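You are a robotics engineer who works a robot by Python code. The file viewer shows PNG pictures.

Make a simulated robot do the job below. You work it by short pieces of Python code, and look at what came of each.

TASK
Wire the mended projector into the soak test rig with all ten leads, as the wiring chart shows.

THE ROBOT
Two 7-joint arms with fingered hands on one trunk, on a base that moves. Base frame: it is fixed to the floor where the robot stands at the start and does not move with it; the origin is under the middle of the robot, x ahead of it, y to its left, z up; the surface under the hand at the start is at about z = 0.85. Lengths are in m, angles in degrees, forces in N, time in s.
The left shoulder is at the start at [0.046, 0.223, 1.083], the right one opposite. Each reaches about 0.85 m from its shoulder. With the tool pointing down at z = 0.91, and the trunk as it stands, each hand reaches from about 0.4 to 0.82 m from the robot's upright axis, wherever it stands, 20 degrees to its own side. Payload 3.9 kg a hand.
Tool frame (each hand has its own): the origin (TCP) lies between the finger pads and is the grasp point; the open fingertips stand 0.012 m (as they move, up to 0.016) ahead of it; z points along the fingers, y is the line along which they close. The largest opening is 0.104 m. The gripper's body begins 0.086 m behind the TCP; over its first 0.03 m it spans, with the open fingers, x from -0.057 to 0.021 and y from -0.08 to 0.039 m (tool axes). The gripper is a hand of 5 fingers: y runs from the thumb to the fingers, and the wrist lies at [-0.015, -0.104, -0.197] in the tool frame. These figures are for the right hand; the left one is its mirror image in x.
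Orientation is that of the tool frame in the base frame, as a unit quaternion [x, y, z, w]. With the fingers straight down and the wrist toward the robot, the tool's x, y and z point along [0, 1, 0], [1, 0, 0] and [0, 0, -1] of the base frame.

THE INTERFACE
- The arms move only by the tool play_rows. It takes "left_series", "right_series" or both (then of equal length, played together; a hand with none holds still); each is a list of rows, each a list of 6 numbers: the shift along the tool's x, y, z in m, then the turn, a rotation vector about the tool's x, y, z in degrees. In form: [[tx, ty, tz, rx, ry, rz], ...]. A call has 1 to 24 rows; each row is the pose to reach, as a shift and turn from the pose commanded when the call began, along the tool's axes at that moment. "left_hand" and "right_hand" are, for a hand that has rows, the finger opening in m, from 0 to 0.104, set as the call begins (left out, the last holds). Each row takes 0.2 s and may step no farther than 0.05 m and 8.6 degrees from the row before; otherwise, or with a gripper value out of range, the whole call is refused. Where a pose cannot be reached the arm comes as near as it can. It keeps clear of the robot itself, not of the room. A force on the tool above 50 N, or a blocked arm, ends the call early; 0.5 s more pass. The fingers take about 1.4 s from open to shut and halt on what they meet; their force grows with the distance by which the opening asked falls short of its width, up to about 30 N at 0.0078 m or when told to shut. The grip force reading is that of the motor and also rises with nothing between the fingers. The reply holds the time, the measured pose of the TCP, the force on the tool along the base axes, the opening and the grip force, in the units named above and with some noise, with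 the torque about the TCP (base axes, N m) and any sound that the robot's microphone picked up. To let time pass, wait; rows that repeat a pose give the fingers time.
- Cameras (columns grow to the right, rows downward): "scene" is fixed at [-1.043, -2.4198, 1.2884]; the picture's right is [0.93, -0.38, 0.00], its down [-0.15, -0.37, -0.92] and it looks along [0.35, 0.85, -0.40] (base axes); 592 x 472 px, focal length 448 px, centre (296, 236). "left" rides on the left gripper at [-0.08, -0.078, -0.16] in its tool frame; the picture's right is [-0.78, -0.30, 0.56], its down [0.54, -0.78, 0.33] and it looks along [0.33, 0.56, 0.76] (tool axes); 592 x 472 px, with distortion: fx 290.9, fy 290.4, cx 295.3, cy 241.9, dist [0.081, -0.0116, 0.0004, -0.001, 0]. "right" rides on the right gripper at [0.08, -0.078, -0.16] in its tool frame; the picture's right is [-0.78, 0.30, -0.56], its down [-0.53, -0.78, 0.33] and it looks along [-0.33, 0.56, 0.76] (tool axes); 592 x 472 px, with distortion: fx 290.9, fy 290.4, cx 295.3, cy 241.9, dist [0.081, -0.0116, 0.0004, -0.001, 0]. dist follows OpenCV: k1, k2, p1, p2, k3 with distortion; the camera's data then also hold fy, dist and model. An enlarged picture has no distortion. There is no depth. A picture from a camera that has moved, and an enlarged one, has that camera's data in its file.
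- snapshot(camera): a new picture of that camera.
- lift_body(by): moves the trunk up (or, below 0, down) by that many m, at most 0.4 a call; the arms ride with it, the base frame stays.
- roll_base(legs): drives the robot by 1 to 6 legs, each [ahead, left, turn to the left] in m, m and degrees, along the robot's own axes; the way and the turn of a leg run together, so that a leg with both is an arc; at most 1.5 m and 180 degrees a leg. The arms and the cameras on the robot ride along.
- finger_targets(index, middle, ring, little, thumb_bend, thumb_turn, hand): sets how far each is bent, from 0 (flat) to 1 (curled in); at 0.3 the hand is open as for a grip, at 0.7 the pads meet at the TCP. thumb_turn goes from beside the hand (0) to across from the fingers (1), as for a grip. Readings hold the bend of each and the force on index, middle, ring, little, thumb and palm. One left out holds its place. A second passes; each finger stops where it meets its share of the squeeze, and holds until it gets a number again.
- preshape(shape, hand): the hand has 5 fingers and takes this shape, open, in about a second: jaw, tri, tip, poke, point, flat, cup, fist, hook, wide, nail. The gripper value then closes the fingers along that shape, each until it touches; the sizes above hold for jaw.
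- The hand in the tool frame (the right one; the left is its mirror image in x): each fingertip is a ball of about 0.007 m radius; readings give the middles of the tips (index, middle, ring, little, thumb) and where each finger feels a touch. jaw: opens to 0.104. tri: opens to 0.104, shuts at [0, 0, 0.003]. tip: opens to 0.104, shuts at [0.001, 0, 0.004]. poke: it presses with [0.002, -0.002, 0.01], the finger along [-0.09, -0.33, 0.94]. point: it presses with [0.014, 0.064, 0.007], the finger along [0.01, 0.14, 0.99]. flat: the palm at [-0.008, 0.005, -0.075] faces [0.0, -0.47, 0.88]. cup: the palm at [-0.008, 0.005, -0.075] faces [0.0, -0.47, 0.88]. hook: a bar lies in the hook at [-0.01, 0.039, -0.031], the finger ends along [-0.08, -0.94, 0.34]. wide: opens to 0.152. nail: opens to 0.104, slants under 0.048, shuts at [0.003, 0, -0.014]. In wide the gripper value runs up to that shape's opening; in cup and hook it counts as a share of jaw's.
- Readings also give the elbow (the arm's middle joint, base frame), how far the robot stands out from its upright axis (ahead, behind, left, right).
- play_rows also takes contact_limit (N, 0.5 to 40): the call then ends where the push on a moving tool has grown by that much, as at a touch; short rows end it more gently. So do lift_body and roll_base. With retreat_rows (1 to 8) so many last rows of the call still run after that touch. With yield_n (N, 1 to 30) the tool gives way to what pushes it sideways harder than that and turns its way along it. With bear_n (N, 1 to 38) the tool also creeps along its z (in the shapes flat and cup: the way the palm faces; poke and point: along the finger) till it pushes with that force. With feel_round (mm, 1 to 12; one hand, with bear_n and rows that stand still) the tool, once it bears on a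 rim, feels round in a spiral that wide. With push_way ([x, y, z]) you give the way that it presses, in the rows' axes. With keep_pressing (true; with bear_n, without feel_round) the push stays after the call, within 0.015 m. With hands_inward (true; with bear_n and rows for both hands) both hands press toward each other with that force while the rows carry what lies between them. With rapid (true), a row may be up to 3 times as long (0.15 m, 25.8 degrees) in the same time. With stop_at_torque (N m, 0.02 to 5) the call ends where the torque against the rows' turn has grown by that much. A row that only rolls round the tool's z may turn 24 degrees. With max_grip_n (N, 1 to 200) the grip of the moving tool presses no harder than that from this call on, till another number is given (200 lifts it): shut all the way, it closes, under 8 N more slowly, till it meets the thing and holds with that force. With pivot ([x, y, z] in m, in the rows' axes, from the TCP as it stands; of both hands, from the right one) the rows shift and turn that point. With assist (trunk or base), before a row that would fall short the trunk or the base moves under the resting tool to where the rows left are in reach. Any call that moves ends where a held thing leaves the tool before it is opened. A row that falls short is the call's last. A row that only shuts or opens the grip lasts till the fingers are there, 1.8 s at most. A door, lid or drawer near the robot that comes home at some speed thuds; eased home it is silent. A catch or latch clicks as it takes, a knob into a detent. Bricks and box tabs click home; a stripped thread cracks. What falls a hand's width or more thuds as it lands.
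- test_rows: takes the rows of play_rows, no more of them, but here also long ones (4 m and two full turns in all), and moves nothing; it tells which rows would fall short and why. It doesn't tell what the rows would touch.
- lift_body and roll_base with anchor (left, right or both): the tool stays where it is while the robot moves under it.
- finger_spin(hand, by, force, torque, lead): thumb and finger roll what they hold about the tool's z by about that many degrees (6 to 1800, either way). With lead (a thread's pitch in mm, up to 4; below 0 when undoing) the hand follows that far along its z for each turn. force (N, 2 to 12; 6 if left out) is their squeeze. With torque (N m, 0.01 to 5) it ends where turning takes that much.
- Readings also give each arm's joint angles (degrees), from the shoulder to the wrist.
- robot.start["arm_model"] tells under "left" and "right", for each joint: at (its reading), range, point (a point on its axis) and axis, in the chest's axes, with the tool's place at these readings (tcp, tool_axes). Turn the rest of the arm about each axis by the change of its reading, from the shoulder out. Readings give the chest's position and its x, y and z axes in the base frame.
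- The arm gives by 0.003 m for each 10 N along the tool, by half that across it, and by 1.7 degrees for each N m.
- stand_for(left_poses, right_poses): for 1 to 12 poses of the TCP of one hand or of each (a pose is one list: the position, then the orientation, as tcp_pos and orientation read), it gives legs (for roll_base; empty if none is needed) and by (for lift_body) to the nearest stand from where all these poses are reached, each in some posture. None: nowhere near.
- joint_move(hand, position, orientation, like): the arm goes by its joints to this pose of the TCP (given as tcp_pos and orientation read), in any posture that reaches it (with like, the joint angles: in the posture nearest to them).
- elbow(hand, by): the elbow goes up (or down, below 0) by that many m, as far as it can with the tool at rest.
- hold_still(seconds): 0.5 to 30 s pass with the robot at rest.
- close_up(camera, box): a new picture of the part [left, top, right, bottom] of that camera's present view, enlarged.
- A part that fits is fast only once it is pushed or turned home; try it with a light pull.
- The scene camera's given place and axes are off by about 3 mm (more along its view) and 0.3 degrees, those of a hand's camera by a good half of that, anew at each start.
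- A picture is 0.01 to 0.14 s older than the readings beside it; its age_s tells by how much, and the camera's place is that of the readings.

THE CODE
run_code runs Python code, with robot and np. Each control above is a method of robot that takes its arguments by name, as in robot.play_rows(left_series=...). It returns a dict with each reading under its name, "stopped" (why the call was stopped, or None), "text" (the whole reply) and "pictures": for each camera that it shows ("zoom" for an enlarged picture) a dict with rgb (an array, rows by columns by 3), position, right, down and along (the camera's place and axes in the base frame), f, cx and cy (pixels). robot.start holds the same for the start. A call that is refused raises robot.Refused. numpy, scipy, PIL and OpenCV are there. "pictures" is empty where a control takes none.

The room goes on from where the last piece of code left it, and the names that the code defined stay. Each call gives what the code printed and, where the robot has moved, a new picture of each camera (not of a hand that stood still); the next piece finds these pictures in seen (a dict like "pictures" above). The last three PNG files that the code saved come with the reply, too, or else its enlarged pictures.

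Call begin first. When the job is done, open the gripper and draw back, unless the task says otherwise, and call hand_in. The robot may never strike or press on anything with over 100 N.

Request:
begin()

```text
The code runs in /workdir/runs/start0.
clock: 0.0
left_tcp_pos: [0.5544, 0.2409, 1.1815]
left_orientation: [0.707, 0.707, -0.001, -0.001]
left_force: [-0.4, -0.5, 0.0]
left_torque: [0.02, -0.02, -0.03]
left_finger_gap: 0.1039
left_gripper_force: 0.1
left_shape: jaw
left_bend: [0.3, 0.3, 0.3, 0.3, 0.3, 0.97]
left_finger forces: [0.1, 0.0, 0.1, 0.0, 0.0, 0.1]
left_fingertips: [[-0.0055, 0.0575, 0.0025], [0.0108, 0.0591, 0.004], [0.028, 0.0596, 0.0007], [0.0439, 0.0573, -0.0186], [-0.0004, -0.0596, 0.0023]]
left_joint angles: [105.1, 32.7, -41.2, 82.5, 58.7, -115.3, 31.9]
left_elbow: [0.3239, 0.39, 1.1353]
right_tcp_pos: [0.4391, -0.2419, 1.2322]
right_orientation: [0.707, 0.707, 0.0, -0.002]
right_force: [-0.1, -0.5, 0.1]
right_torque: [0.0, 0.03, -0.01]
right_finger_gap: 0.1034
right_gripper_force: 0.1
right_shape: jaw
right_bend: [0.3, 0.3, 0.3, 0.3, 0.3, 0.97]
right_finger forces: [0.0, 0.1, 0.0, 0.0, 0.1, 0.1]
right_fingertips: [[0.0057, 0.058, 0.0025], [-0.0114, 0.0595, 0.0044], [-0.0283, 0.0587, -0.0004], [-0.043, 0.0569, -0.0192], [0.0006, -0.0594, 0.0021]]
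right_joint angles: [126.4, 45.8, -59.5, 95.8, -93.4, 115.2, -132.3]
right_elbow: [0.2513, -0.4452, 1.2104]
trunk travel left (down, up): [-0.204, 0.187]
robot x, y, heading: [0.0011, -0.0019, 0.0]
stands out: [0.63, 0.413, 0.469, 0.525]
chest position: [0.0076, -0.0006, 1.0887]
chest axes: [[0.9919, 0.0, -0.1274], [0.0, 1.0, 0.0002], [0.1274, -0.0002, 0.9919]]
at 0 s; pictures: scene, right, left
```

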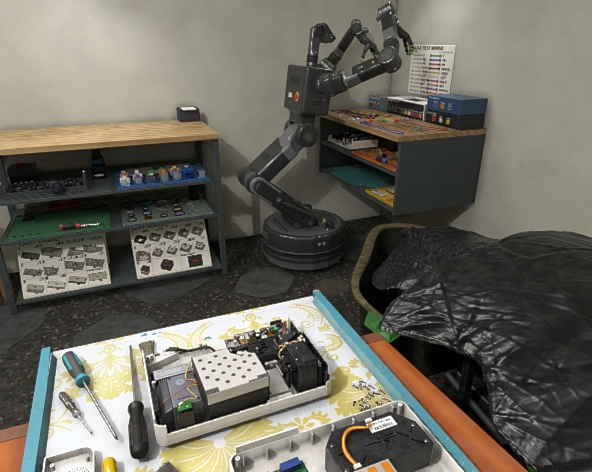

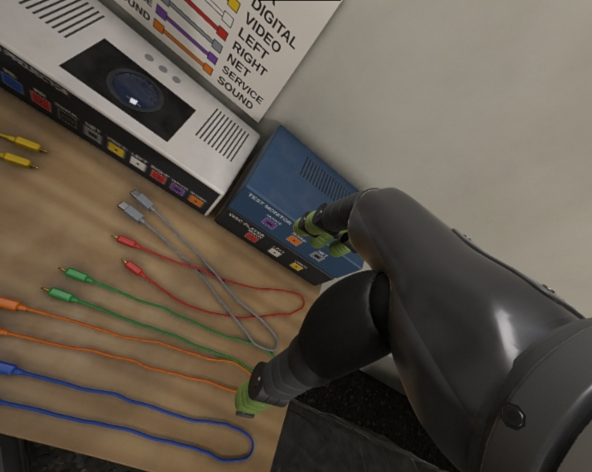

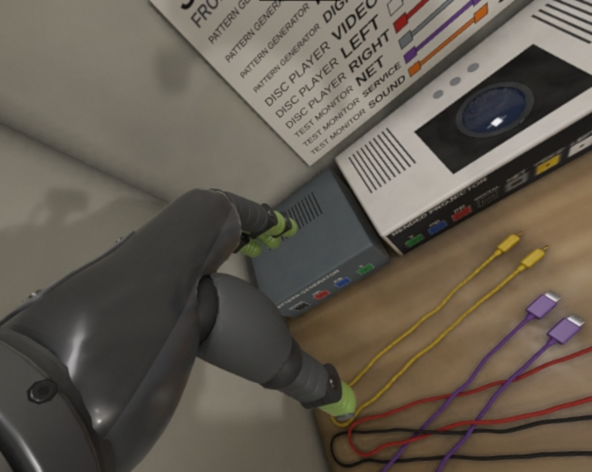

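```python
import json
print(robot.start.keys())
for k,v in robot.start['pictures'].items():
    print(k,{a:b for a,b in v.items() if a!='rgb'})
print(json.dumps(robot.start['arm_model'],default=str))
r=robot.close_up(camera='scene',box=[390,30,480,105])
r=robot.close_up(camera='scene',box=[320,70,500,210])
```

```text
dict_keys(['stopped', 'text', 'clock', 'left_tcp_pos', 'left_orientation', 'left_force', 'left_torque', 'left_finger_gap', 'left_gripper_force', 'left_shape', 'left_bend', 'left_finger forces', 'left_fingertips', 'left_joint angles', 'left_elbow', 'right_tcp_pos', 'right_orientation', 'right_force', 'right_torque', 'right_finger_gap', 'right_gripper_force', 'right_shape', 'right_bend', 'right_finger forces', 'right_fingertips', 'right_joint angles', 'right_elbow', 'trunk travel left (down, up)', 'robot x, y, heading', 'stands out', 'chest position', 'chest axes', 'pictures', 'arm_model'])
scene {'position': array([-1.043 , -2.4198,  1.2884]), 'right': array([ 0.9263, -0.3767,  0.    ]), 'down': array([-0.1492, -0.3668, -0.9183]), 'along': array([ 0.346 ,  0.8506, -0.3959]), 'f': 448.3, 'cx': 296.0, 'cy': 236.0, 'age_s': 0.037}
right {'position': array([ 0.3627, -0.1615,  1.3938]), 'right': array([ 0.2958, -0.7767,  0.5562]), 'down': array([-0.7788, -0.5332, -0.3305]), 'along': array([ 0.5532, -0.3353, -0.7626]), 'f': 290.9, 'cx': 295.3, 'cy': 241.9, 'fy': 290.4, 'dist': array([ 0.081 , -0.0116,  0.0004, -0.001 ,  0.    ]), 'model': 'radial', 'age_s': 0.042}
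left {'position': array([0.4769, 0.161 , 1.3402]), 'right': array([-0.2969, -0.7763, -0.5562]), 'down': array([-0.7772,  0.5348, -0.3315]), 'along': array([ 0.5547,  0.3338, -0.7621]), 'f': 290.9, 'cx': 295.3, 'cy': 241.9, 'fy': 290.4, 'dist': array([ 0.081 , -0.0116,  0.0004, -0.001 ,  0.    ]), 'model': 'radial', 'age_s': 0.039}
{"left": {"at": [105.14, 32.66, -41.16, 82.47, 58.71, -115.28, 31.95], "range": [[-66.0, 170.0], [-23.0, 147.0], [-147.0, 147.0], [2.0, 144.0], [-164.0, 164.0], [-115.0, 115.0], [-172.0, 172.0]], "point": [[0.0379, 0.1537, 0.0004], [0.0379, 0.2233, 0.0004], [0.1178, 0.2763, 0.0222], [0.3069, 0.389, 0.0893], [0.3468, 0.3548, 0.173], [0.3982, 0.2565, 0.3461], [0.4367, 0.2565, 0.3068]], "axis": [[0.0, -1.0, 0.0002], [-0.263, 0.0002, 0.9648], [-0.8122, -0.5397, -0.2213], [0.5651, -0.634, -0.528], [-0.2498, 0.4784, -0.8419], [-0.3784, -0.8485, -0.3699], [-0.6992, 0.0002, 0.7149]], "slides": [false, false, false, false, false, false, false], "tcp": [0.5271, 0.2414, 0.1639], "tool_axes": [[0.0001, 1.0, -0.0001], [0.9917, -0.0001, 0.1282], [0.1282, -0.0001, -0.9917]]}, "right": {"at": [126.37, 45.81, -59.47, 95.79, -93.37, 115.24, -132.25], "range": [[-66.0, 170.0], [-23.0, 147.0], [-147.0, 147.0], [2.0, 144.0], [-164.0, 164.0], [-115.0, 115.0], [-172.0, 172.0]], "point": [[0.0379, -0.1533, 0.0005], [0.0379, -0.2228, 0.0005], [0.093, -0.2933, 0.0412], [0.2254, -0.4457, 0.1518], [0.2502, -0.394, 0.2322], [0.2784, -0.2562, 0.3823], [0.3169, -0.2563, 0.343]], "axis": [[0.0, -1.0, 0.0002], [0.5945, -0.0002, -0.8041], [0.5605, -0.717, 0.4145], [-0.805, -0.354, 0.4761], [0.1371, 0.6698, 0.7298], [-0.5289, 0.6724, -0.5178], [0.6991, -0.0007, -0.715]], "slides": [false, false, false, false, false, false, false], "tcp": [0.4073, -0.2414, 0.2], "tool_axes": [[0.0006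, 1.0, -0.0005], [0.9918, -0.0005, 0.1281], [0.1281, -0.0005, -0.9918]]}}
at 0 s; pictures: 002_zoom.png, 003_zoom.png
```

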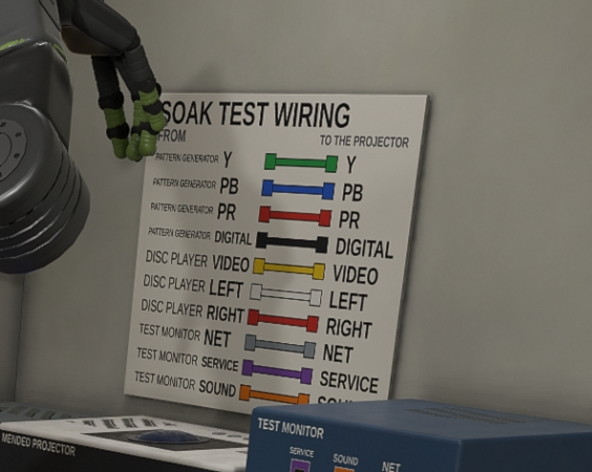

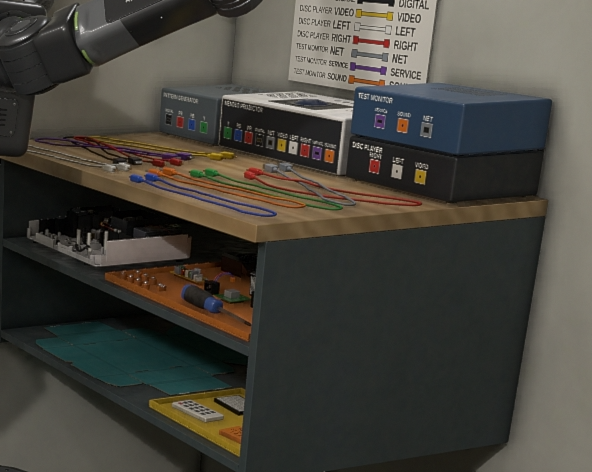

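```python
r=robot.close_up(camera='scene',box=[365,85,435,141])
r=robot.close_up(camera='scene',box=[420,85,490,141])
r=robot.close_up(camera='scene',box=[325,85,405,149])
```

```text
at 0 s; pictures: 004_zoom.png, 005_zoom.png, 006_zoom.png
```

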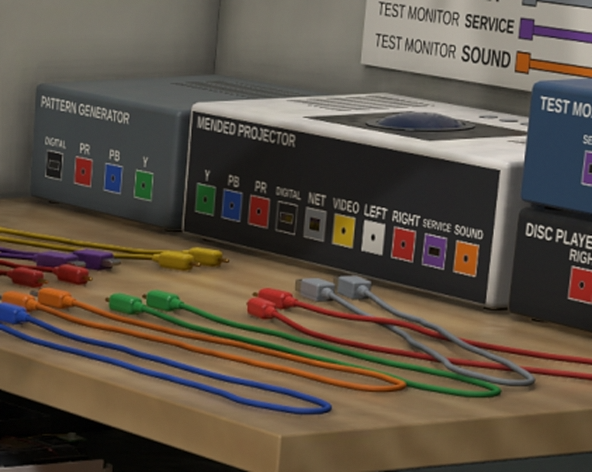

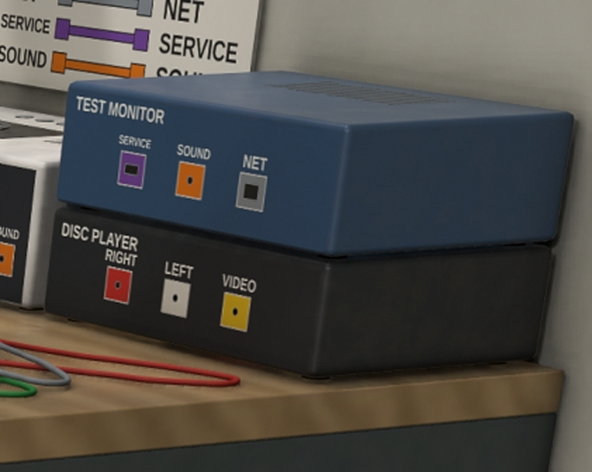

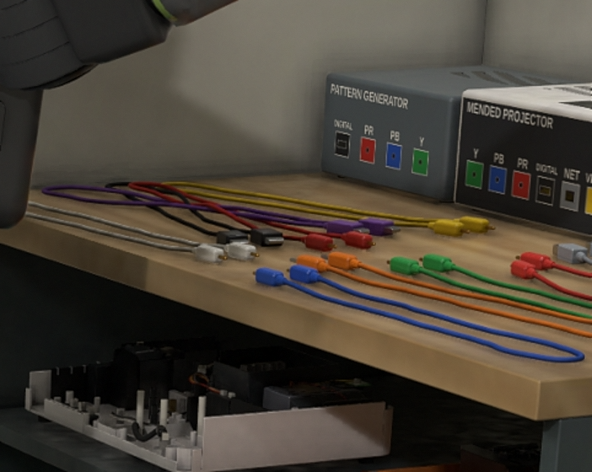

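```python
r=robot.close_up(camera='right',box=[0,60,220,236])
r=robot.close_up(camera='right',box=[0,170,220,346])
r=robot.close_up(camera='left',box=[390,140,592,350])
```

```text
at 0 s; pictures: 007_zoom.png, 008_zoom.png, 009_zoom.png
```

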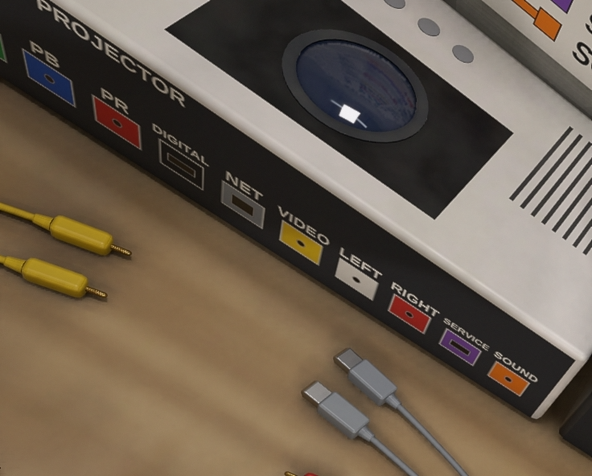

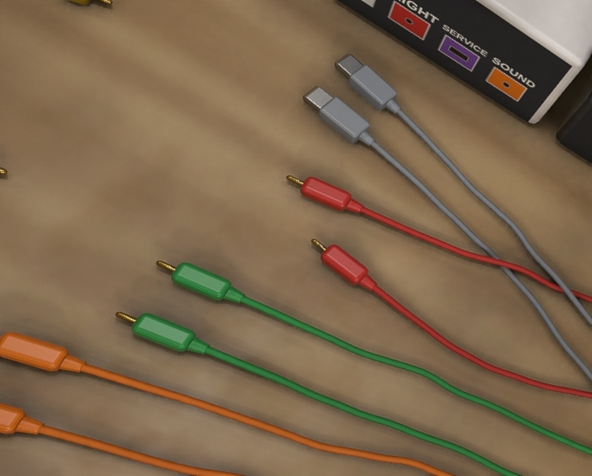

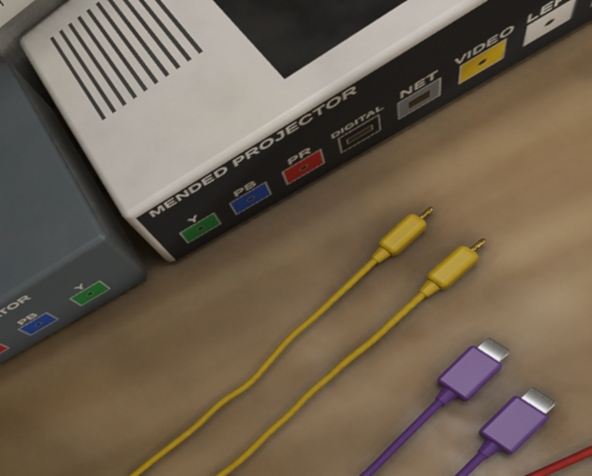

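```python
import numpy as np, cv2, time, pickle
from scipy.spatial.transform import Rotation as Rot
from scipy.optimize import least_squares
from PIL import Image
np.set_printoptions(precision=4,suppress=True,linewidth=160)
A=np.array
def unit(v):
    v=A(v,float); return v/np.linalg.norm(v)
def camR(p):
    M=np.stack([p['right'],p['down'],p['along']],1)
    u,s,vt=np.linalg.svd(M); return u@vt
def Kof(p):
    return A([[p['f'],0,p['cx']],[0,p.get('fy',p['f']),p['cy']],[0,0,1.]])
def ray(p,uv):
    d=p.get('dist',None)
    n=cv2.undistortPoints(A([[uv]],float),Kof(p),None if d is None else A(d,float))[0,0]
    return A(p['position'],float), unit(camR(p)@A([n[0],n[1],1]))
def proj(p,X):
    X=np.atleast_2d(X); Xc=(X-p['position'])@camR(p)
    d=p.get('dist',None)
    uv,_=cv2.projectPoints(Xc.astype(float),np.zeros(3),np.zeros(3),Kof(p),None if d is None else A(d,float))
    return uv[:,0] if len(X)>1 else uv[0,0]
def onplane(p,uv,axis,val):
    o,d=ray(p,uv); return o+d*(val-o[axis])/d[axis]
def tri(obs):
    M=np.zeros((3,3)); b=np.zeros(3); rs=[ray(p,uv) for p,uv in obs]
    for o,d in rs:
        P=np.eye(3)-np.outer(d,d); M+=P; b+=P@o
    X=np.linalg.solve(M,b)
    return X,[round(float(np.linalg.norm(np.cross(X-o,d))*1000),2) for o,d in rs]
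S0=robot.start['pictures']
print('yellow sock',tri([(S0['right'],(116,150)),(S0['left'],(547,164))]))
print('blue sock',tri([(S0['right'],(12,83)),(S0['left'],(438,227))]))
print('yellow tip1',tri([(S0['right'],(47,151)),(S0['left'],(523,233))]))
print('yellow tip2',tri([(S0['right'],(38,167)),(S0['left'],(549,247))]))
for n,uv in dict(bench_fr=(399,139),bench_br=(485,130),bench_fl=(322,112)).items():
    print(n,onplane(S0['scene'],uv,2,0.85))
print('left corner',onplane(S0['left'],(335,470),2,0.85),onplane(S0['left'],(312,410),2,0.85))
print('right edge',onplane(S0['right'],(272,470),2,0.85),onplane(S0['right'],(320,287),2,0.85),onplane(S0['right'],(0,433),2,0.85))
print(robot.start['text'])
```

```text
yellow sock (array([ 0.6776, -0.014 ,  0.8888]), [1.5, 1.5])
blue sock (array([0.676 , 0.1312, 0.8911]), [0.64, 0.64])
yellow tip1 (array([0.6213, 0.0527, 0.8647]), [0.46, 0.46])
yellow tip2 (array([0.5912, 0.0437, 0.8648]), [0.33, 0.33])
bench_fr [ 0.2707 -0.5452  0.85  ]
bench_br [ 0.8492 -0.5111  0.85  ]
bench_fl [0.3189 0.4533 0.85  ]
left corner [0.4457 0.4477 0.85  ] [0.5265 0.457  0.85  ]
right edge [ 0.3341 -0.5111  0.85  ] [ 0.6873 -0.5046  0.85  ] [ 0.2911 -0.1368  0.85  ]
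clock: 0.0
left_tcp_pos: [0.5544, 0.2409, 1.1815]
left_orientation: [0.707, 0.707, -0.001, -0.001]
left_force: [-0.4, -0.5, 0.0]
left_torque: [0.02, -0.02, -0.03]
left_finger_gap: 0.1039
left_gripper_force: 0.1
left_shape: jaw
left_bend: [0.3, 0.3, 0.3, 0.3, 0.3, 0.97]
left_finger forces: [0.1, 0.0, 0.1, 0.0, 0.0, 0.1]
left_fingertips: [[-0.0055, 0.0575, 0.0025], [0.0108, 0.0591, 0.004], [0.028, 0.0596, 0.0007], [0.0439, 0.0573, -0.0186], [-0.0004, -0.0596, 0.0023]]
left_joint angles: [105.1, 32.7, -41.2, 82.5, 58.7, -115.3, 31.9]
left_elbow: [0.3239, 0.39, 1.1353]
right_tcp_pos: [0.4391, -0.2419, 1.2322]
right_orientation: [0.707, 0.707, 0.0, -0.002]
right_force: [-0.1, -0.5, 0.1]
right_torque: [0.0, 0.03, -0.01]
right_finger_gap: 0.1034
right_gripper_force: 0.1
right_shape: jaw
right_bend: [0.3, 0.3, 0.3, 0.3, 0.3, 0.97]
right_finger forces: [0.0, 0.1, 0.0, 0.0, 0.1, 0.1]
right_fingertips: [[0.0057, 0.058, 0.0025], [-0.0114, 0.0595, 0.0044], [-0.0283, 0.0587, -0.0004], [-0.043, 0.0569, -0.0192], [0.0006, -0.0594, 0.0021]]
right_joint angles: [126.4, 45.8, -59.5, 95.8, -93.4, 115.2, -132.3]
right_elbow: [0.2513, -0.4452, 1.2104]
trunk travel left (down, up): [-0.204, 0.187]
robot x, y, heading: [0.0011, -0.0019, 0.0]
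stands out: [0.63, 0.413, 0.469, 0.525]
chest position: [0.0076, -0.0006, 1.0887]
chest axes: [[0.9919, 0.0, -0.1274], [0.0, 1.0, 0.0002], [0.1274, -0.0002, 0.9919]]
at 0 s; pictures: none, as the robot has not moved
```

```python
AM=robot.start['arm_model']
ST=dict(robot.start)
def upd(r):
    global ST
    for k,v in r.items():
        if k not in('pictures',): ST[k]=v
    return r
def pose(h):
    return A(ST[h+'_tcp_pos'],float), Rot.from_quat(ST[h+'_orientation']).as_matrix()
def chest():
    M=A(ST['chest axes'],float).T
    u,s,vt=np.linalg.svd(M)
    return A(ST['chest position'],float), u@vt
def fk(h,q,ch=None,allpts=False):
    m=AM[h]; R=np.eye(3); t=np.zeros(3); pts=[]; axs=[]
    for i in range(7):
        p=A(m['point'][i]); a=unit(m['axis'][i])
        pts.append(R@p+t); axs.append(R@a)
        Ri=Rot.from_rotvec(a*np.radians(q[i]-m['at'][i])).as_matrix()
        t=t+R@(p-Ri@p); R=R@Ri
    cp,cR=ch or chest()
    TA=A(m['tool_axes']).T
    P=cp+cR@(R@A(m['tcp'])+t); RR=cR@R@TA
    if allpts: return P,RR,[cp+cR@p for p in pts],[cR@a for a in axs]
    return P,RR
for h in('left','right'):
    print(fk(h,ST[h+'_joint angles'],allpts=True)[:3],pose(h))
def ik(h,P,R,q0,ch=None,w=0.0005):
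    rg=A(AM[h]['range'],float); lo=rg[:,0]+1; hi=rg[:,1]-1
    q0=np.clip(A(q0,float),lo+.01,hi-.01)
    def f(q):
        p,r=fk(h,q,ch)
        return np.r_[(p-P)*1000,np.degrees(Rot.from_matrix(r@R.T).as_rotvec())*2,w*10*(q-q0)]
    s=least_squares(f,q0,bounds=(lo,hi),max_nfev=60)
    return s.x,np.linalg.norm(s.fun[:6])
r=upd(robot.preshape(shape='tip',hand='right')); print(r['text'])
r=upd(robot.preshape(shape='nail',hand='left')); print(r['text'])
```

```text
(array([0.5513, 0.2411, 1.1836]), array([[ 0.0001,  1.    , -0.0001],
       [ 1.    , -0.0001,  0.0016],
       [ 0.0016, -0.0001, -1.    ]]), [array([0.0452, 0.1531, 1.0843]), array([0.0452, 0.2227, 1.0843]), array([0.1272, 0.2758, 1.0957]), array([0.3233, 0.3886, 1.138 ]), array([0.3736, 0.3543, 1.2159]), array([0.4468, 0.2559, 1.3809]), array([0.48 , 0.256, 1.337])]) (array([0.5544, 0.2409, 1.1815]), array([[ 0.    ,  1.    , -0.0028],
       [ 1.    ,  0.    ,  0.    ],
       [ 0.    , -0.0028, -1.    ]]))
(array([ 0.4372, -0.2419,  1.2353]), array([[-0.0002,  1.    ,  0.0017],
       [ 1.    ,  0.0002, -0.0011],
       [-0.0011,  0.0017, -1.    ]]), [array([ 0.0453, -0.1539,  1.0843]), array([ 0.0453, -0.2234,  1.0843]), array([ 0.1051, -0.2939,  1.1177]), array([ 0.2505, -0.4463,  1.2106]), array([ 0.2853, -0.3946,  1.2872]), array([ 0.3323, -0.2567,  1.4324]), array([ 0.3656, -0.2568,  1.3886])]) (array([ 0.4391, -0.2419,  1.2322]), array([[ 0.    ,  1.    , -0.0028],
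       [ 1.    ,  0.    ,  0.0028],
       [ 0.0028, -0.0028, -1.    ]]))
clock: 0.9
left_tcp_pos: [0.5547, 0.2411, 1.1815]
left_orientation: [0.707, 0.707, -0.001, -0.001]
left_force: [-0.1, -0.6, -0.6]
left_torque: [0.0, 0.02, -0.01]
left_finger_gap: 0.1039
left_gripper_force: 0.1
left_shape: jaw
left_bend: [0.3, 0.3, 0.3, 0.3, 0.3, 0.97]
left_finger forces: [0.1, 0.0, 0.0, 0.0, 0.0, 0.0]
left_fingertips: [[-0.0055, 0.0575, 0.0025], [0.0108, 0.0591, 0.004], [0.028, 0.0596, 0.0007], [0.0439, 0.0573, -0.0186], [-0.0004, -0.0596, 0.0023]]
left_joint angles: [105.2, 32.6, -41.2, 82.3, 58.7, -115.3, 31.9]
left_elbow: [0.3239, 0.39, 1.1353]
right_tcp_pos: [0.4394, -0.2418, 1.2321]
right_orientation: [0.707, 0.707, 0.0, -0.002]
right_force: [-0.7, -0.3, 0.6]
right_torque: [-0.01, 0.0, 0.0]
right_finger_gap: 0.103
right_gripper_force: 0.0
right_shape: tip
right_bend: [0.31, 0.9, 0.92, 0.92, 0.3, 0.97]
right_finger forces: [0.1, 0.0, 0.1, 0.0, 0.0, 0.0]
right_fingertips: [[0.0005, 0.0585, 0.0031], [-0.0088, -0.0039, -0.0424], [-0.0252, -0.0086, -0.0505], [-0.0363, -0.0079, -0.0549], [0.0006, -0.0594, 0.0021]]
right_joint angles: [126.4, 45.7, -59.5, 95.7, -93.4, 115.2, -132.3]
right_elbow: [0.2517, -0.4452, 1.2069]
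trunk travel left (down, up): [-0.204, 0.187]
robot x, y, heading: [0.0011, -0.0019, 0.0]
stands out: [0.631, 0.413, 0.469, 0.525]
chest position: [0.0075, -0.0006, 1.0887]
chest axes: [[0.9919, 0.0, -0.1273], [0.0, 1.0, 0.0002], [0.1273, -0.0002, 0.9919]]
clock: 1.8
left_tcp_pos: [0.5547, 0.241, 1.1815]
left_orientation: [0.707, 0.707, -0.001, -0.001]
left_force: [0.4, 0.6, -1.3]
left_torque: [0.01, 0.0, 0.0]
left_finger_gap: 0.1033
left_gripper_force: 0.1
left_shape: nail
left_bend: [0.31, 0.9, 0.92, 0.92, 0.3, 0.97]
left_finger forces: [0.0, 0.0, 0.1, 0.0, 0.0, 0.0]
left_fingertips: [[-0.001, 0.0587, 0.003], [0.0091, -0.0029, -0.0425], [0.0249, -0.0072, -0.0501], [0.0369, -0.0087, -0.0561], [-0.0004, -0.0596, 0.0023]]
left_joint angles: [105.2, 32.6, -41.2, 82.4, 58.7, -115.3, 31.9]
left_elbow: [0.3239, 0.39, 1.1353]
right_tcp_pos: [0.4394, -0.2418, 1.2321]
right_orientation: [0.707, 0.707, 0.0, -0.002]
right_force: [0.4, 0.3, -0.1]
right_torque: [0.01, -0.03, 0.0]
right_finger_gap: 0.1041
right_gripper_force: 0.1
right_shape: tip
right_bend: [0.3, 0.93, 0.95, 0.96, 0.3, 0.97]
right_finger forces: [0.0, 0.0, 0.0, 0.0, 0.0, 0.1]
right_fingertips: [[0.0013, 0.0583, 0.0024], [-0.0086, -0.0041, -0.0475], [-0.0252, -0.0066, -0.0547], [-0.0359, -0.0084, -0.0605], [0.0001, -0.0599, 0.0024]]
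right_joint angles: [126.4, 45.8, -59.5, 95.7, -93.4, 115.2, -132.3]
right_elbow: [0.2517, -0.4452, 1.2069]
trunk travel left (down, up): [-0.204, 0.187]
robot x, y, heading: [0.0011, -0.0019, 0.0]
stands out: [0.621, 0.413, 0.468, 0.525]
chest position: [0.0076, -0.0006, 1.0887]
chest axes: [[0.9919, 0.0, -0.1273], [0.0, 1.0, 0.0002], [0.1273, -0.0002, 0.9919]]
at 2 s; pictures: scene
```

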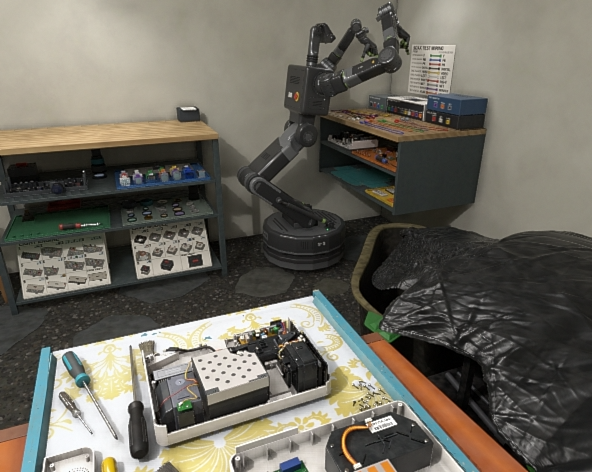

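```python
Z=A([0,0,1.])
def ori(h,psi,a=0,roll=0):
    d=A([np.cos(np.radians(psi)),np.sin(np.radians(psi)),0]); a=np.radians(a)
    z=np.sin(a)*d-np.cos(a)*Z; x=np.cos(a)*d+np.sin(a)*Z
    if h=='left': x=-x
    R=np.stack([x,np.cross(z,x),z],1)
    return Rot.from_rotvec(d*np.radians(roll)).as_matrix()@R
def track(h,poses,q0=None,n=6,ch=None):
    q=A(ST[h+'_joint angles'] if q0 is None else q0,float); P0,R0=fk(h,q,ch); out=[]
    for P,R in poses:
        rv=Rot.from_matrix(R@R0.T).as_rotvec()
        for s in np.linspace(0,1,n+1)[1:]:
            q,e=ik(h,P0+(A(P)-P0)*s,Rot.from_rotvec(rv*s).as_matrix()@R0,q,ch)
        P0,R0=A(P),R
        out.append((q.round(0),round(e,1),fk(h,q,ch,True)[2][3]))
    return out
for a in(0,20,35):
  print('tilt',a)
  for o in track('right',[([0.5,-0.1,0.865],ori('right',90,a)),([0.55,-0.1,0.92],ori('right',45,a)),([0.645,-0.15,0.89],ori('right',0,a)),([0.645,-0.38,0.89],ori('right',0,a)),([0.645,0,0.89],ori('right',0,a)),([0.645,0.16,0.89],ori('right',0,a)),([0.645,0.33,0.89],ori('right',0,a))]): print(o)
for a in(0,20,35):
  print('L tilt',a)
  for o in track('left',[([0.5,0.1,0.865],ori('left',-90,a)),([0.55,0.1,0.92],ori('left',-45,a)),([0.645,0.15,0.89],ori('left',0,a)),([0.645,0.36,0.89],ori('left',0,a)),([0.645,0,0.89],ori('left',0,a)),([0.645,-0.16,0.89],ori('left',0,a)),([0.645,-0.38,0.89],ori('left',0,a))]): print(o)
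```

```text
tilt 0
(array([  88.,   37.,  -83.,  116., -132.,   86., -102.]), np.float64(0.0), array([ 0.3144, -0.4063,  1.0414]))
(array([  94.,   20.,  -80.,   94., -128.,  114.,  -72.]), np.float64(0.0), array([ 0.3596, -0.3168,  1.0701]))
(array([  96.,    0.,  -87.,   36., -125.,  112.,  -61.]), np.float64(0.0), array([ 0.373 , -0.2061,  1.0812]))
(array([  97.,   29.,  -88.,   50., -127.,  103.,  -73.]), np.float64(0.0), array([ 0.3408, -0.3661,  1.0823]))
(array([  98.,  -22.,  -90.,   15., -121.,  103.,  -58.]), np.float64(18.6), array([ 0.3415, -0.0821,  1.0879]))
(array([  98.,  -22.,  -90.,   32., -114.,   90.,  -41.]), np.float64(68.1), array([ 0.3415, -0.0821,  1.0898]))
(array([  95.,  -22.,  -90.,   42., -114.,   64.,  -29.]), np.float64(137.4), array([ 0.3412, -0.0821,  1.0709]))
tilt 20
(array([  78.,   48.,  -75.,  119., -131.,   67., -100.]), np.float64(0.0), array([ 0.2674, -0.4544,  1.0135]))
(array([  86.,   29.,  -73.,  109., -139.,  106.,  -62.]), np.float64(0.0), array([ 0.3355, -0.367 ,  1.0309]))
(array([  88.,   12.,  -76.,   67., -143.,  114.,  -42.]), np.float64(0.0), array([ 0.3661, -0.2731,  1.0365]))
(array([  86.,   41.,  -74.,   76., -142.,  101.,  -56.]), np.float64(0.0), array([ 0.301 , -0.4244,  1.0408]))
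(array([  92.,  -16.,  -78.,   35., -143.,  109.,  -41.]), np.float64(0.0), array([ 0.3536, -0.114 ,  1.0585]))
(array([  96.,  -22.,  -90.,   39., -128.,   91.,  -29.]), np.float64(49.7), array([ 0.3414, -0.0821,  1.076 ]))
(array([  92.,  -22.,  -90.,   46., -130.,   64.,  -22.]), np.float64(123.6), array([ 0.3403, -0.0821,  1.0572]))
tilt 35
(array([  70.,   55.,  -70.,  119., -128.,   51., -100.]), np.float64(0.0), array([ 0.2312, -0.4792,  0.9966]))
(array([  76.,   35.,  -67.,  118., -151.,   98.,  -56.]), np.float64(0.0), array([ 0.3084, -0.3955,  0.9901]))
(array([  79.,   16.,  -70.,   80., -160.,  114.,  -34.]), np.float64(0.0), array([ 0.3524, -0.2932,  0.992 ]))
(array([  76.,   46.,  -65.,   89., -155.,   96.,  -46.]), np.float64(0.0), array([ 0.2722, -0.4462,  1.0033]))
(array([  85.,   -9.,  -77.,   55., -156.,  112.,  -28.]), np.float64(0.0), array([ 0.3596, -0.1522,  1.0225]))
(array([  92.,  -22.,  -90.,   44., -140.,   92.,  -19.]), np.float64(40.0), array([ 0.3403, -0.0821,  1.0579]))
(array([  89.,  -22.,  -90.,   49., -143.,   64.,  -16.]), np.float64(116.3), array([ 0.3384, -0.0821,  1.0417]))
L tilt 0
(array([  66.,   31.,  -58.,  116.,   36., -100.,   63.]), np.float64(0.0), array([0.2991, 0.3775, 0.9453]))
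(array([  94.,   20.,  -80.,   94.,   52., -114.,  108.]), np.float64(0.0), array([0.3594, 0.3167, 1.07  ]))
(array([  96.,    1.,  -87.,   37.,   55., -112.,  119.]), np.float64(0.0), array([0.373 , 0.2063, 1.0811]))
(array([  97.,   28.,  -88.,   51.,   54., -105.,  108.]), np.float64(0.0), array([0.3445, 0.3574, 1.0818]))
(array([  98.,  -22.,  -90.,   15.,   59., -104.,  121.]), np.float64(18.4), array([0.3415, 0.0814, 1.0878]))
(array([ 98., -22., -90.,  32.,  65., -90., 139.]), np.float64(67.9), array([0.3414, 0.0814, 1.0898]))
(array([ 93., -22., -90.,  43.,  64., -56., 153.]), np.float64(161.6), array([0.3406, 0.0814, 1.0611]))
L tilt 20
(array([ 54.,  37., -43., 119.,  42., -84.,  63.]), np.float64(0.0), array([0.25 , 0.41 , 0.909]))
(array([  71.,   23.,  -56.,  109.,   27., -114.,  105.]), np.float64(0.0), array([0.3271, 0.3372, 0.9611]))
(array([  88.,   12.,  -76.,   67.,   37., -114.,  138.]), np.float64(0.0), array([0.366 , 0.273 , 1.0363]))
(array([  86.,   39.,  -74.,   77.,   38., -102.,  125.]), np.float64(0.0), array([0.3074, 0.415 , 1.0396]))
(array([  92.,  -16.,  -78.,   35.,   37., -109.,  139.]), np.float64(0.0), array([0.354 , 0.1143, 1.0583]))
(array([ 96., -22., -90.,  39.,  52., -91., 151.]), np.float64(49.4), array([0.3414, 0.0814, 1.076 ]))
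(array([ 90., -22., -90.,  47.,  49., -56., 160.]), np.float64(149.1), array([0.3392, 0.0814, 1.0479]))
L tilt 35
(array([ 42.,  39., -32., 119.,  48., -71.,  61.]), np.float64(0.0), array([0.209 , 0.4201, 0.8795]))
(array([  54.,   20.,  -40.,  118.,   10., -107.,   99.]), np.float64(0.0), array([0.2818, 0.324 , 0.8806]))
(array([  60.,    2.,  -37.,   80.,  -20., -114.,  118.]), np.float64(0.0), array([0.3172, 0.2208, 0.9006]))
(array([  54.,   25.,  -23.,   89.,   -8., -103.,  106.]), np.float64(0.0), array([0.2761, 0.3532, 0.8909]))
(array([  69.,  -18.,  -43.,   55.,  -21., -112.,  131.]), np.float64(0.0), array([0.3229, 0.1077, 0.9524]))
(array([ 92., -22., -90.,  44.,  40., -92., 161.]), np.float64(39.7), array([0.3403, 0.0814, 1.0578]))
(array([ 87., -22., -90.,  49.,  36., -56., 165.]), np.float64(142.4), array([0.3372, 0.0814, 1.0339]))
at 2 s; pictures: none, as the robot has not moved
```

```python
for x in(0.85,0.88,0.92,0.95):
    print(x,onplane(S0['scene'],(396,30),0,x),onplane(S0['left'],(0,124),0,x),onplane(S0['left'],(165,205),0,x))
# corner line: intersect vertical planes
o1,d1=ray(S0['scene'],(396,30)); o2,d2=ray(S0['left'],(80,163))
t=np.linalg.solve(np.c_[d1[:2],-d2[:2]],(o2-o1)[:2]); print('corner',o1+t[0]*d1)
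print('floor left wall',onplane(S0['scene'],(230,238),2,0),onplane(S0['scene'],(260,235),2,0))
CMD={h:pose(h) for h in('left','right')}
def mkrows(h,wps,step=0.04,astep=7.0,minrows=1):
    P0,R0=CMD[h]; rows=[]; Pa,Ra=P0,R0
    for P,R in wps:
        P=A(P,float); rv=Rot.from_matrix(R@Ra.T).as_rotvec()
        n=max(minrows,int(np.ceil(max(np.linalg.norm(P-Pa)/step,np.degrees(np.linalg.norm(rv))/astep))))
        for s in np.linspace(0,1,n+1)[1:]:
            rows.append((Pa+(P-Pa)*s,Rot.from_rotvec(rv*s).as_matrix()@Ra))
        Pa,Ra=P,R
    return rows
def rel(h,poses):
    P0,R0=CMD[h]
    return [[float(v) for v in np.r_[R0.T@(P-P0),np.degrees(Rot.from_matrix(R0.T@R).as_rotvec())]] for P,R in poses]
def brief(h):
    P,R=pose(h)
    return f"{h} P={P} F={ST[h+'_force']} gap={ST[h+'_finger_gap']} gf={ST[h+'_gripper_force']} q={ST[h+'_joint angles']}"
def test(h,wps,**k):
    P0,R0=CMD[h]
    r=robot.test_rows(**{h+'_series':rel(h,[(A(P,float),R) for P,R in wps])}); return r['text']
LASTP={}
def go(h,wps,grip=None,step=0.04,astep=7.0,hold=0,quiet=False,minrows=1,**kw):
    poses=mkrows(h,wps,step,astep,minrows); poses+=[poses[-1]]*hold
    while poses:
        ch,poses=poses[:24],poses[24:]
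        args={h+'_series':rel(h,ch)}
        if grip is not None: args[h+'_hand']=float(grip)
        r=upd(robot.play_rows(**args,**kw))
        LASTP.update(r['pictures'])
        P,R=pose(h)
        e=np.linalg.norm(P-ch[-1][0]); ea=np.degrees(Rot.from_matrix(R@ch[-1][1].T).magnitude())
        if r['stopped'] or e>0.006 or ea>3 or 'bear_n' in kw:
            CMD[h]=(P,R)
            if not quiet: print('!! stopped:',r['stopped'],'err',round(e,4),round(ea,1))
            if r['stopped'] or 'bear_n' not in kw: break
        else: CMD[h]=ch[-1]
    if not quiet: print(brief(h))
    return r
def snap(c):
    r=robot.snapshot(camera=c); upd(r); return r['pictures'][c]
def zoom(c,box):
    r=robot.close_up(camera=c,box=[int(round(b)) for b in box]); upd(r); return r['pictures']['zoom']
r=robot.close_up(camera='scene',box=[340,10,430,82])
r=robot.close_up(camera='right',box=[220,160,400,304])
print(r['text']); print({a:b for a,b in r['pictures']['zoom'].items() if a!='rgb'})
```

```text
0.85 [0.85   0.4301 1.3677] [0.85   0.4466 1.3035] [0.85   0.4512 1.1133]
0.88 [0.88   0.4752 1.369 ] [0.88   0.4696 1.3006] [0.88   0.4745 1.0951]
0.92 [0.92   0.5355 1.3706] [0.92   0.5002 1.2967] [0.92   0.5056 1.0707]
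0.95 [0.95   0.5806 1.3719] [0.95   0.5232 1.2937] [0.95   0.5289 1.0525]
corner [0.8745 0.4669 1.3687]
floor left wall [-0.3701  0.4932  0.    ] [-0.1536  0.4642  0.    ]
3.31 times; it has an f, cx and cy of its own
{'position': array([ 0.3632, -0.1614,  1.3938]), 'right': array([ 0.2964, -0.7768,  0.5557]), 'down': array([-0.7791, -0.5331, -0.3298]), 'along': array([ 0.5525, -0.3351, -0.7632]), 'f': 964.1, 'cx': 248.0, 'cy': 270.5, 'age_s': 0.046}
at 2 s; pictures: 013_zoom.png, 014_zoom.png
```

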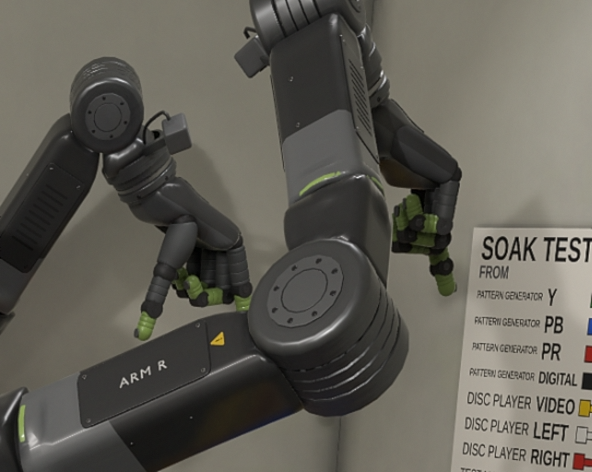

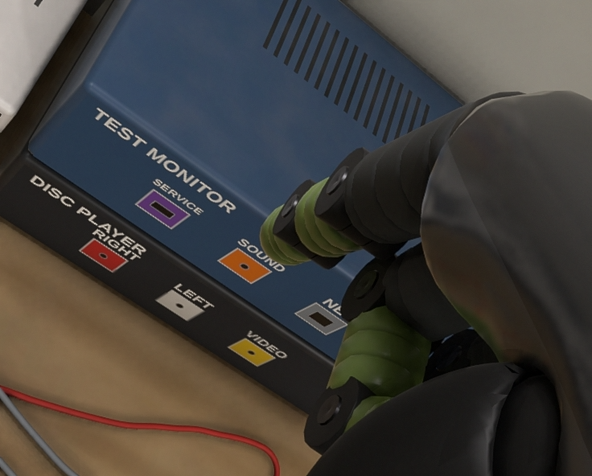

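```python
r=upd(robot.roll_base(legs=[[0,-0.06,0]])); print(r['stopped'],ST['robot x, y, heading'],ST['stands out'])
CMD={h:pose(h) for h in('left','right')}
print(brief('left'));print(brief('right'))
print(test('right',[([0.45,-0.12,1.08],ori('right',90,0))]))
print(test('left',[([0.47,0.2,1.08],ori('left',-90,0))]))
print(track('left',[([0.47,0.2,1.08],ori('left',-90,0))]))
```

```text
None [-0.0005, -0.0561, 0.1] [0.622, 0.413, 0.466, 0.527]
left P=[0.5542 0.1784 1.1809] F=[0.0, -0.6, -0.5] gap=0.1039 gf=0.0 q=[105.2, 32.6, -41.2, 82.3, 58.7, -115.3, 31.9]
right P=[ 0.4403 -0.3039  1.2324] F=[-0.3, -0.7, 0.5] gap=0.1041 gf=0.1 q=[126.3, 45.8, -59.5, 95.7, -93.4, 115.2, -132.3]
every row is in reach
right fingertips at the last pose, as now bent (base frame): [[0.507, -0.117, 1.079], [0.445, -0.127, 1.128], [0.442, -0.143, 1.136], [0.441, -0.154, 1.142], [0.389, -0.118, 1.079]]
every row is in reach
left fingertips at the last pose, as now bent (base frame): [[0.527, 0.201, 1.08], [0.466, 0.212, 1.129], [0.462, 0.228, 1.137], [0.46, 0.239, 1.144], [0.409, 0.202, 1.08]]
[(array([  89.,   51.,  -38.,  114.,   69., -112.,   47.]), np.float64(0.0), array([0.2636, 0.4075, 1.0665]))]
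at 3 s; pictures: scene, right, left
```

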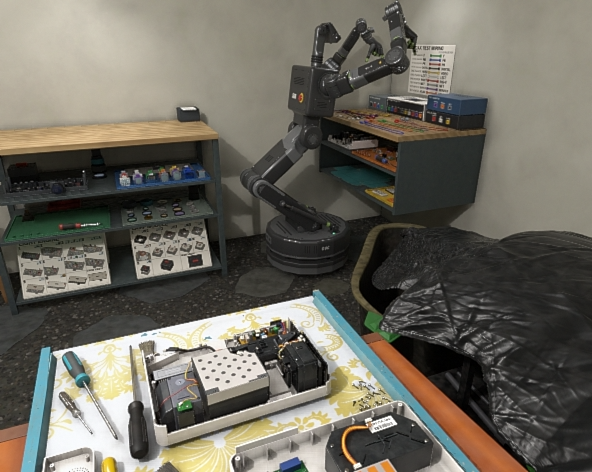

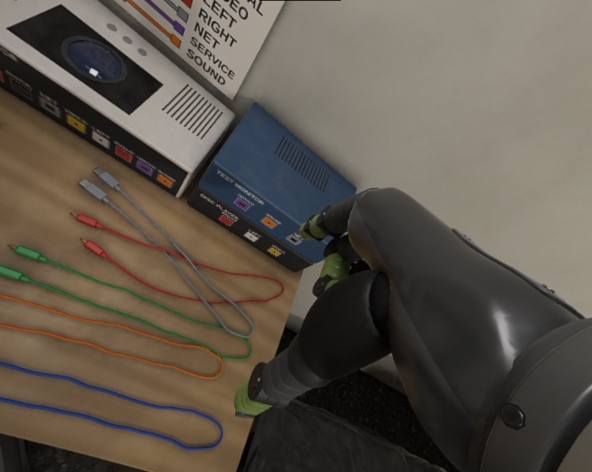

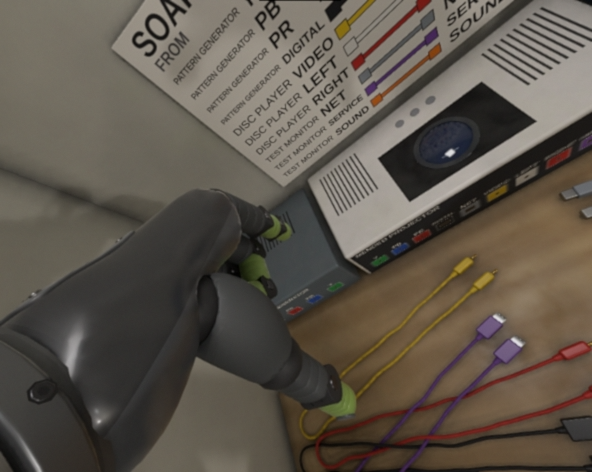

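```python
def Ry(a): return Rot.from_euler('y',a,degrees=True).as_matrix()
def Rz(a): return Rot.from_euler('z',a,degrees=True).as_matrix()
def Rx(a): return Rot.from_euler('x',a,degrees=True).as_matrix()
HOME=ori('right',90,0)
wp=[([0.47,-0.12,1.02],Ry(-20)@HOME)]
print(test('right',wp))
r=go('right',wp,grip=0.03)
print(ST['right_fingertips'],ST['right_elbow'])
```

```text
every row is in reach
right fingertips at the last pose, as now bent (base frame): [[0.525, -0.117, 1.039], [0.449, -0.127, 1.064], [0.444, -0.143, 1.07], [0.441, -0.154, 1.076], [0.414, -0.118, 0.999]]
right P=[ 0.4692 -0.1188  1.0195] F=[0.6, 0.3, 0.1] gap=0.0274 gf=0.0 q=[113.4, 31.5, -88.1, 129.1, -129.4, 96.0, -85.5]
[[-0.0002, 0.0223, 0.0042], [-0.0086, -0.0041, -0.0475], [-0.0255, -0.0069, -0.0563], [-0.0361, -0.0085, -0.0623], [0.0007, -0.0229, 0.0024]] [0.3207, -0.4354, 1.1669]
at 6 s; pictures: scene, right, left
```

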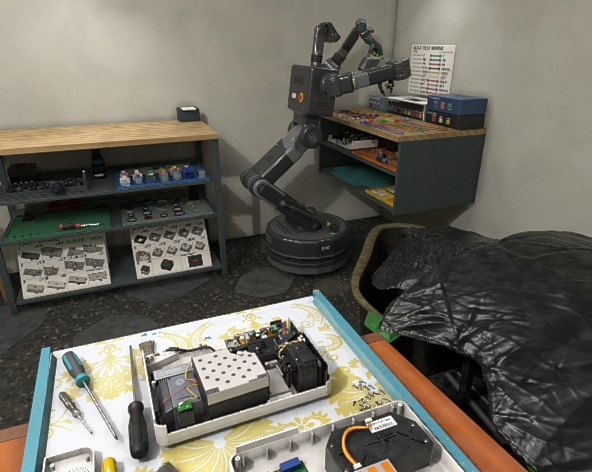

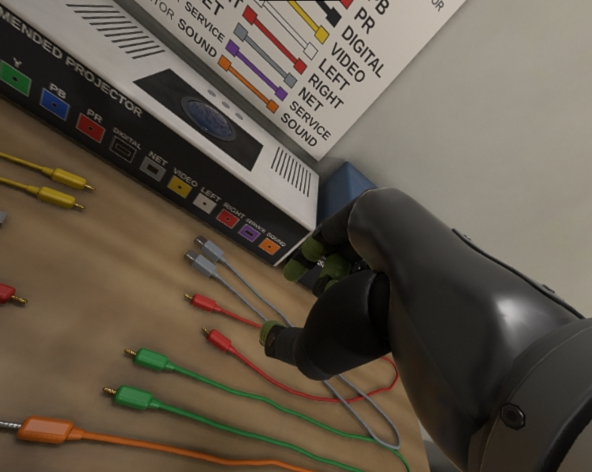

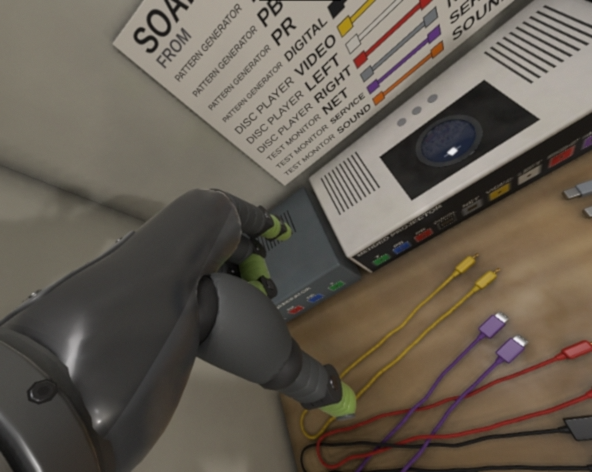

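```python
def zat(c,X,w=100,p=None):
    p=p or snap(c); u,v=proj(p,A(X,float)); h=w*472/592
    l=np.clip(u-w/2,0,592-w); t=np.clip(v-h/2,0,472-h)
    return zoom(c,[l,t,l+w,t+h])
def ortho(p,O,U,V,nu,nv,res):
    uu,vv=np.meshgrid((np.arange(nu)-nu/2+.5)*res,(np.arange(nv)-nv/2+.5)*res)
    X=A(O,float)+uu.reshape(-1,1)*A(U,float)+vv.reshape(-1,1)*A(V,float)
    Xc=(X-p['position'])@camR(p); x=Xc[:,0]/Xc[:,2]; y=Xc[:,1]/Xc[:,2]
    d=p.get('dist')
    if d is not None:
        r2=x*x+y*y; k=1+d[0]*r2+d[1]*r2*r2
        x,y=x*k+2*d[2]*x*y+d[3]*(r2+2*x*x), y*k+d[2]*(r2+2*y*y)+2*d[3]*x*y
        x[r2>3]=1e3
    mx=(p['f']*x+p['cx']-PO); my=(p.get('fy',p['f'])*y+p['cy']-PO); mx[Xc[:,2]<=0]=-1e3
    return cv2.remap(p['rgb'],mx.reshape(nv,nu).astype('f4'),my.reshape(nv,nu).astype('f4'),cv2.INTER_CUBIC)
PO=0.0
nsave=[0]
def show(img,name=None):
    nsave[0]+=1; Image.fromarray(img).save(name or f'v{nsave[0]:04d}.png')
def grid(img,O,U,V,res,step):
    img=img.copy(); nv,nu=img.shape[:2]; O=A(O,float)
    for ax,(D,n) in enumerate(((U,nu),(V,nv))):
        D=A(D,float); c=O@D; sg=D.sum()
        for k in range(int(np.ceil((c-n/2*res)/step)),int(np.floor((c+n/2*res)/step))+1):
            px=int(round((k*step-c)/res+n/2-.5)); ov=img.copy()
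            if ax==0: cv2.line(ov,(px,0),(px,nv),(0,255,255),1); pos=(px+2,10)
            else: cv2.line(ov,(0,px),(nu,px),(0,255,255),1); pos=(0,px-2)
            img=cv2.addWeighted(ov,.25,img,.75,0)
            cv2.putText(img,f'{k*step*sg*1000:.0f}',pos,cv2.FONT_HERSHEY_SIMPLEX,.35,(255,255,0),1,cv2.LINE_AA)
    return img
def panel(p,X,w=0.15,h=0.05,res=0.00015,step=0.01):
    im=ortho(p,X,[0,-1,0],[0,0,-1],int(w/res),int(h/res),res)
    return grid(im,X,[0,-1,0],[0,0,-1],res,step) if step else im
def top(p,X,w=0.15,h=0.1,res=0.00015,step=0.01):
    im=ortho(p,X,[0,-1,0],[-1,0,0],int(w/res),int(h/res),res)
    return grid(im,X,[0,-1,0],[-1,0,0],res,step) if step else im
VIEWS=[]
p=snap('right')
ims=[]
for y,w in((0.115,150),(0.0,130),(-0.12,110)):
    z=zat('right',[0.677,y,0.89],w,p); VIEWS.append(('right',z,pose('right')))
    ims.append(panel(z,[0.677,y,0.895],0.16,0.05))
show(np.vstack(ims))
show(top(p,[0.55,-0.05,0.862],0.5,0.36,0.0005,0.05))
```

```text
at 6 s; pictures: v0001.png, v0002.png
```

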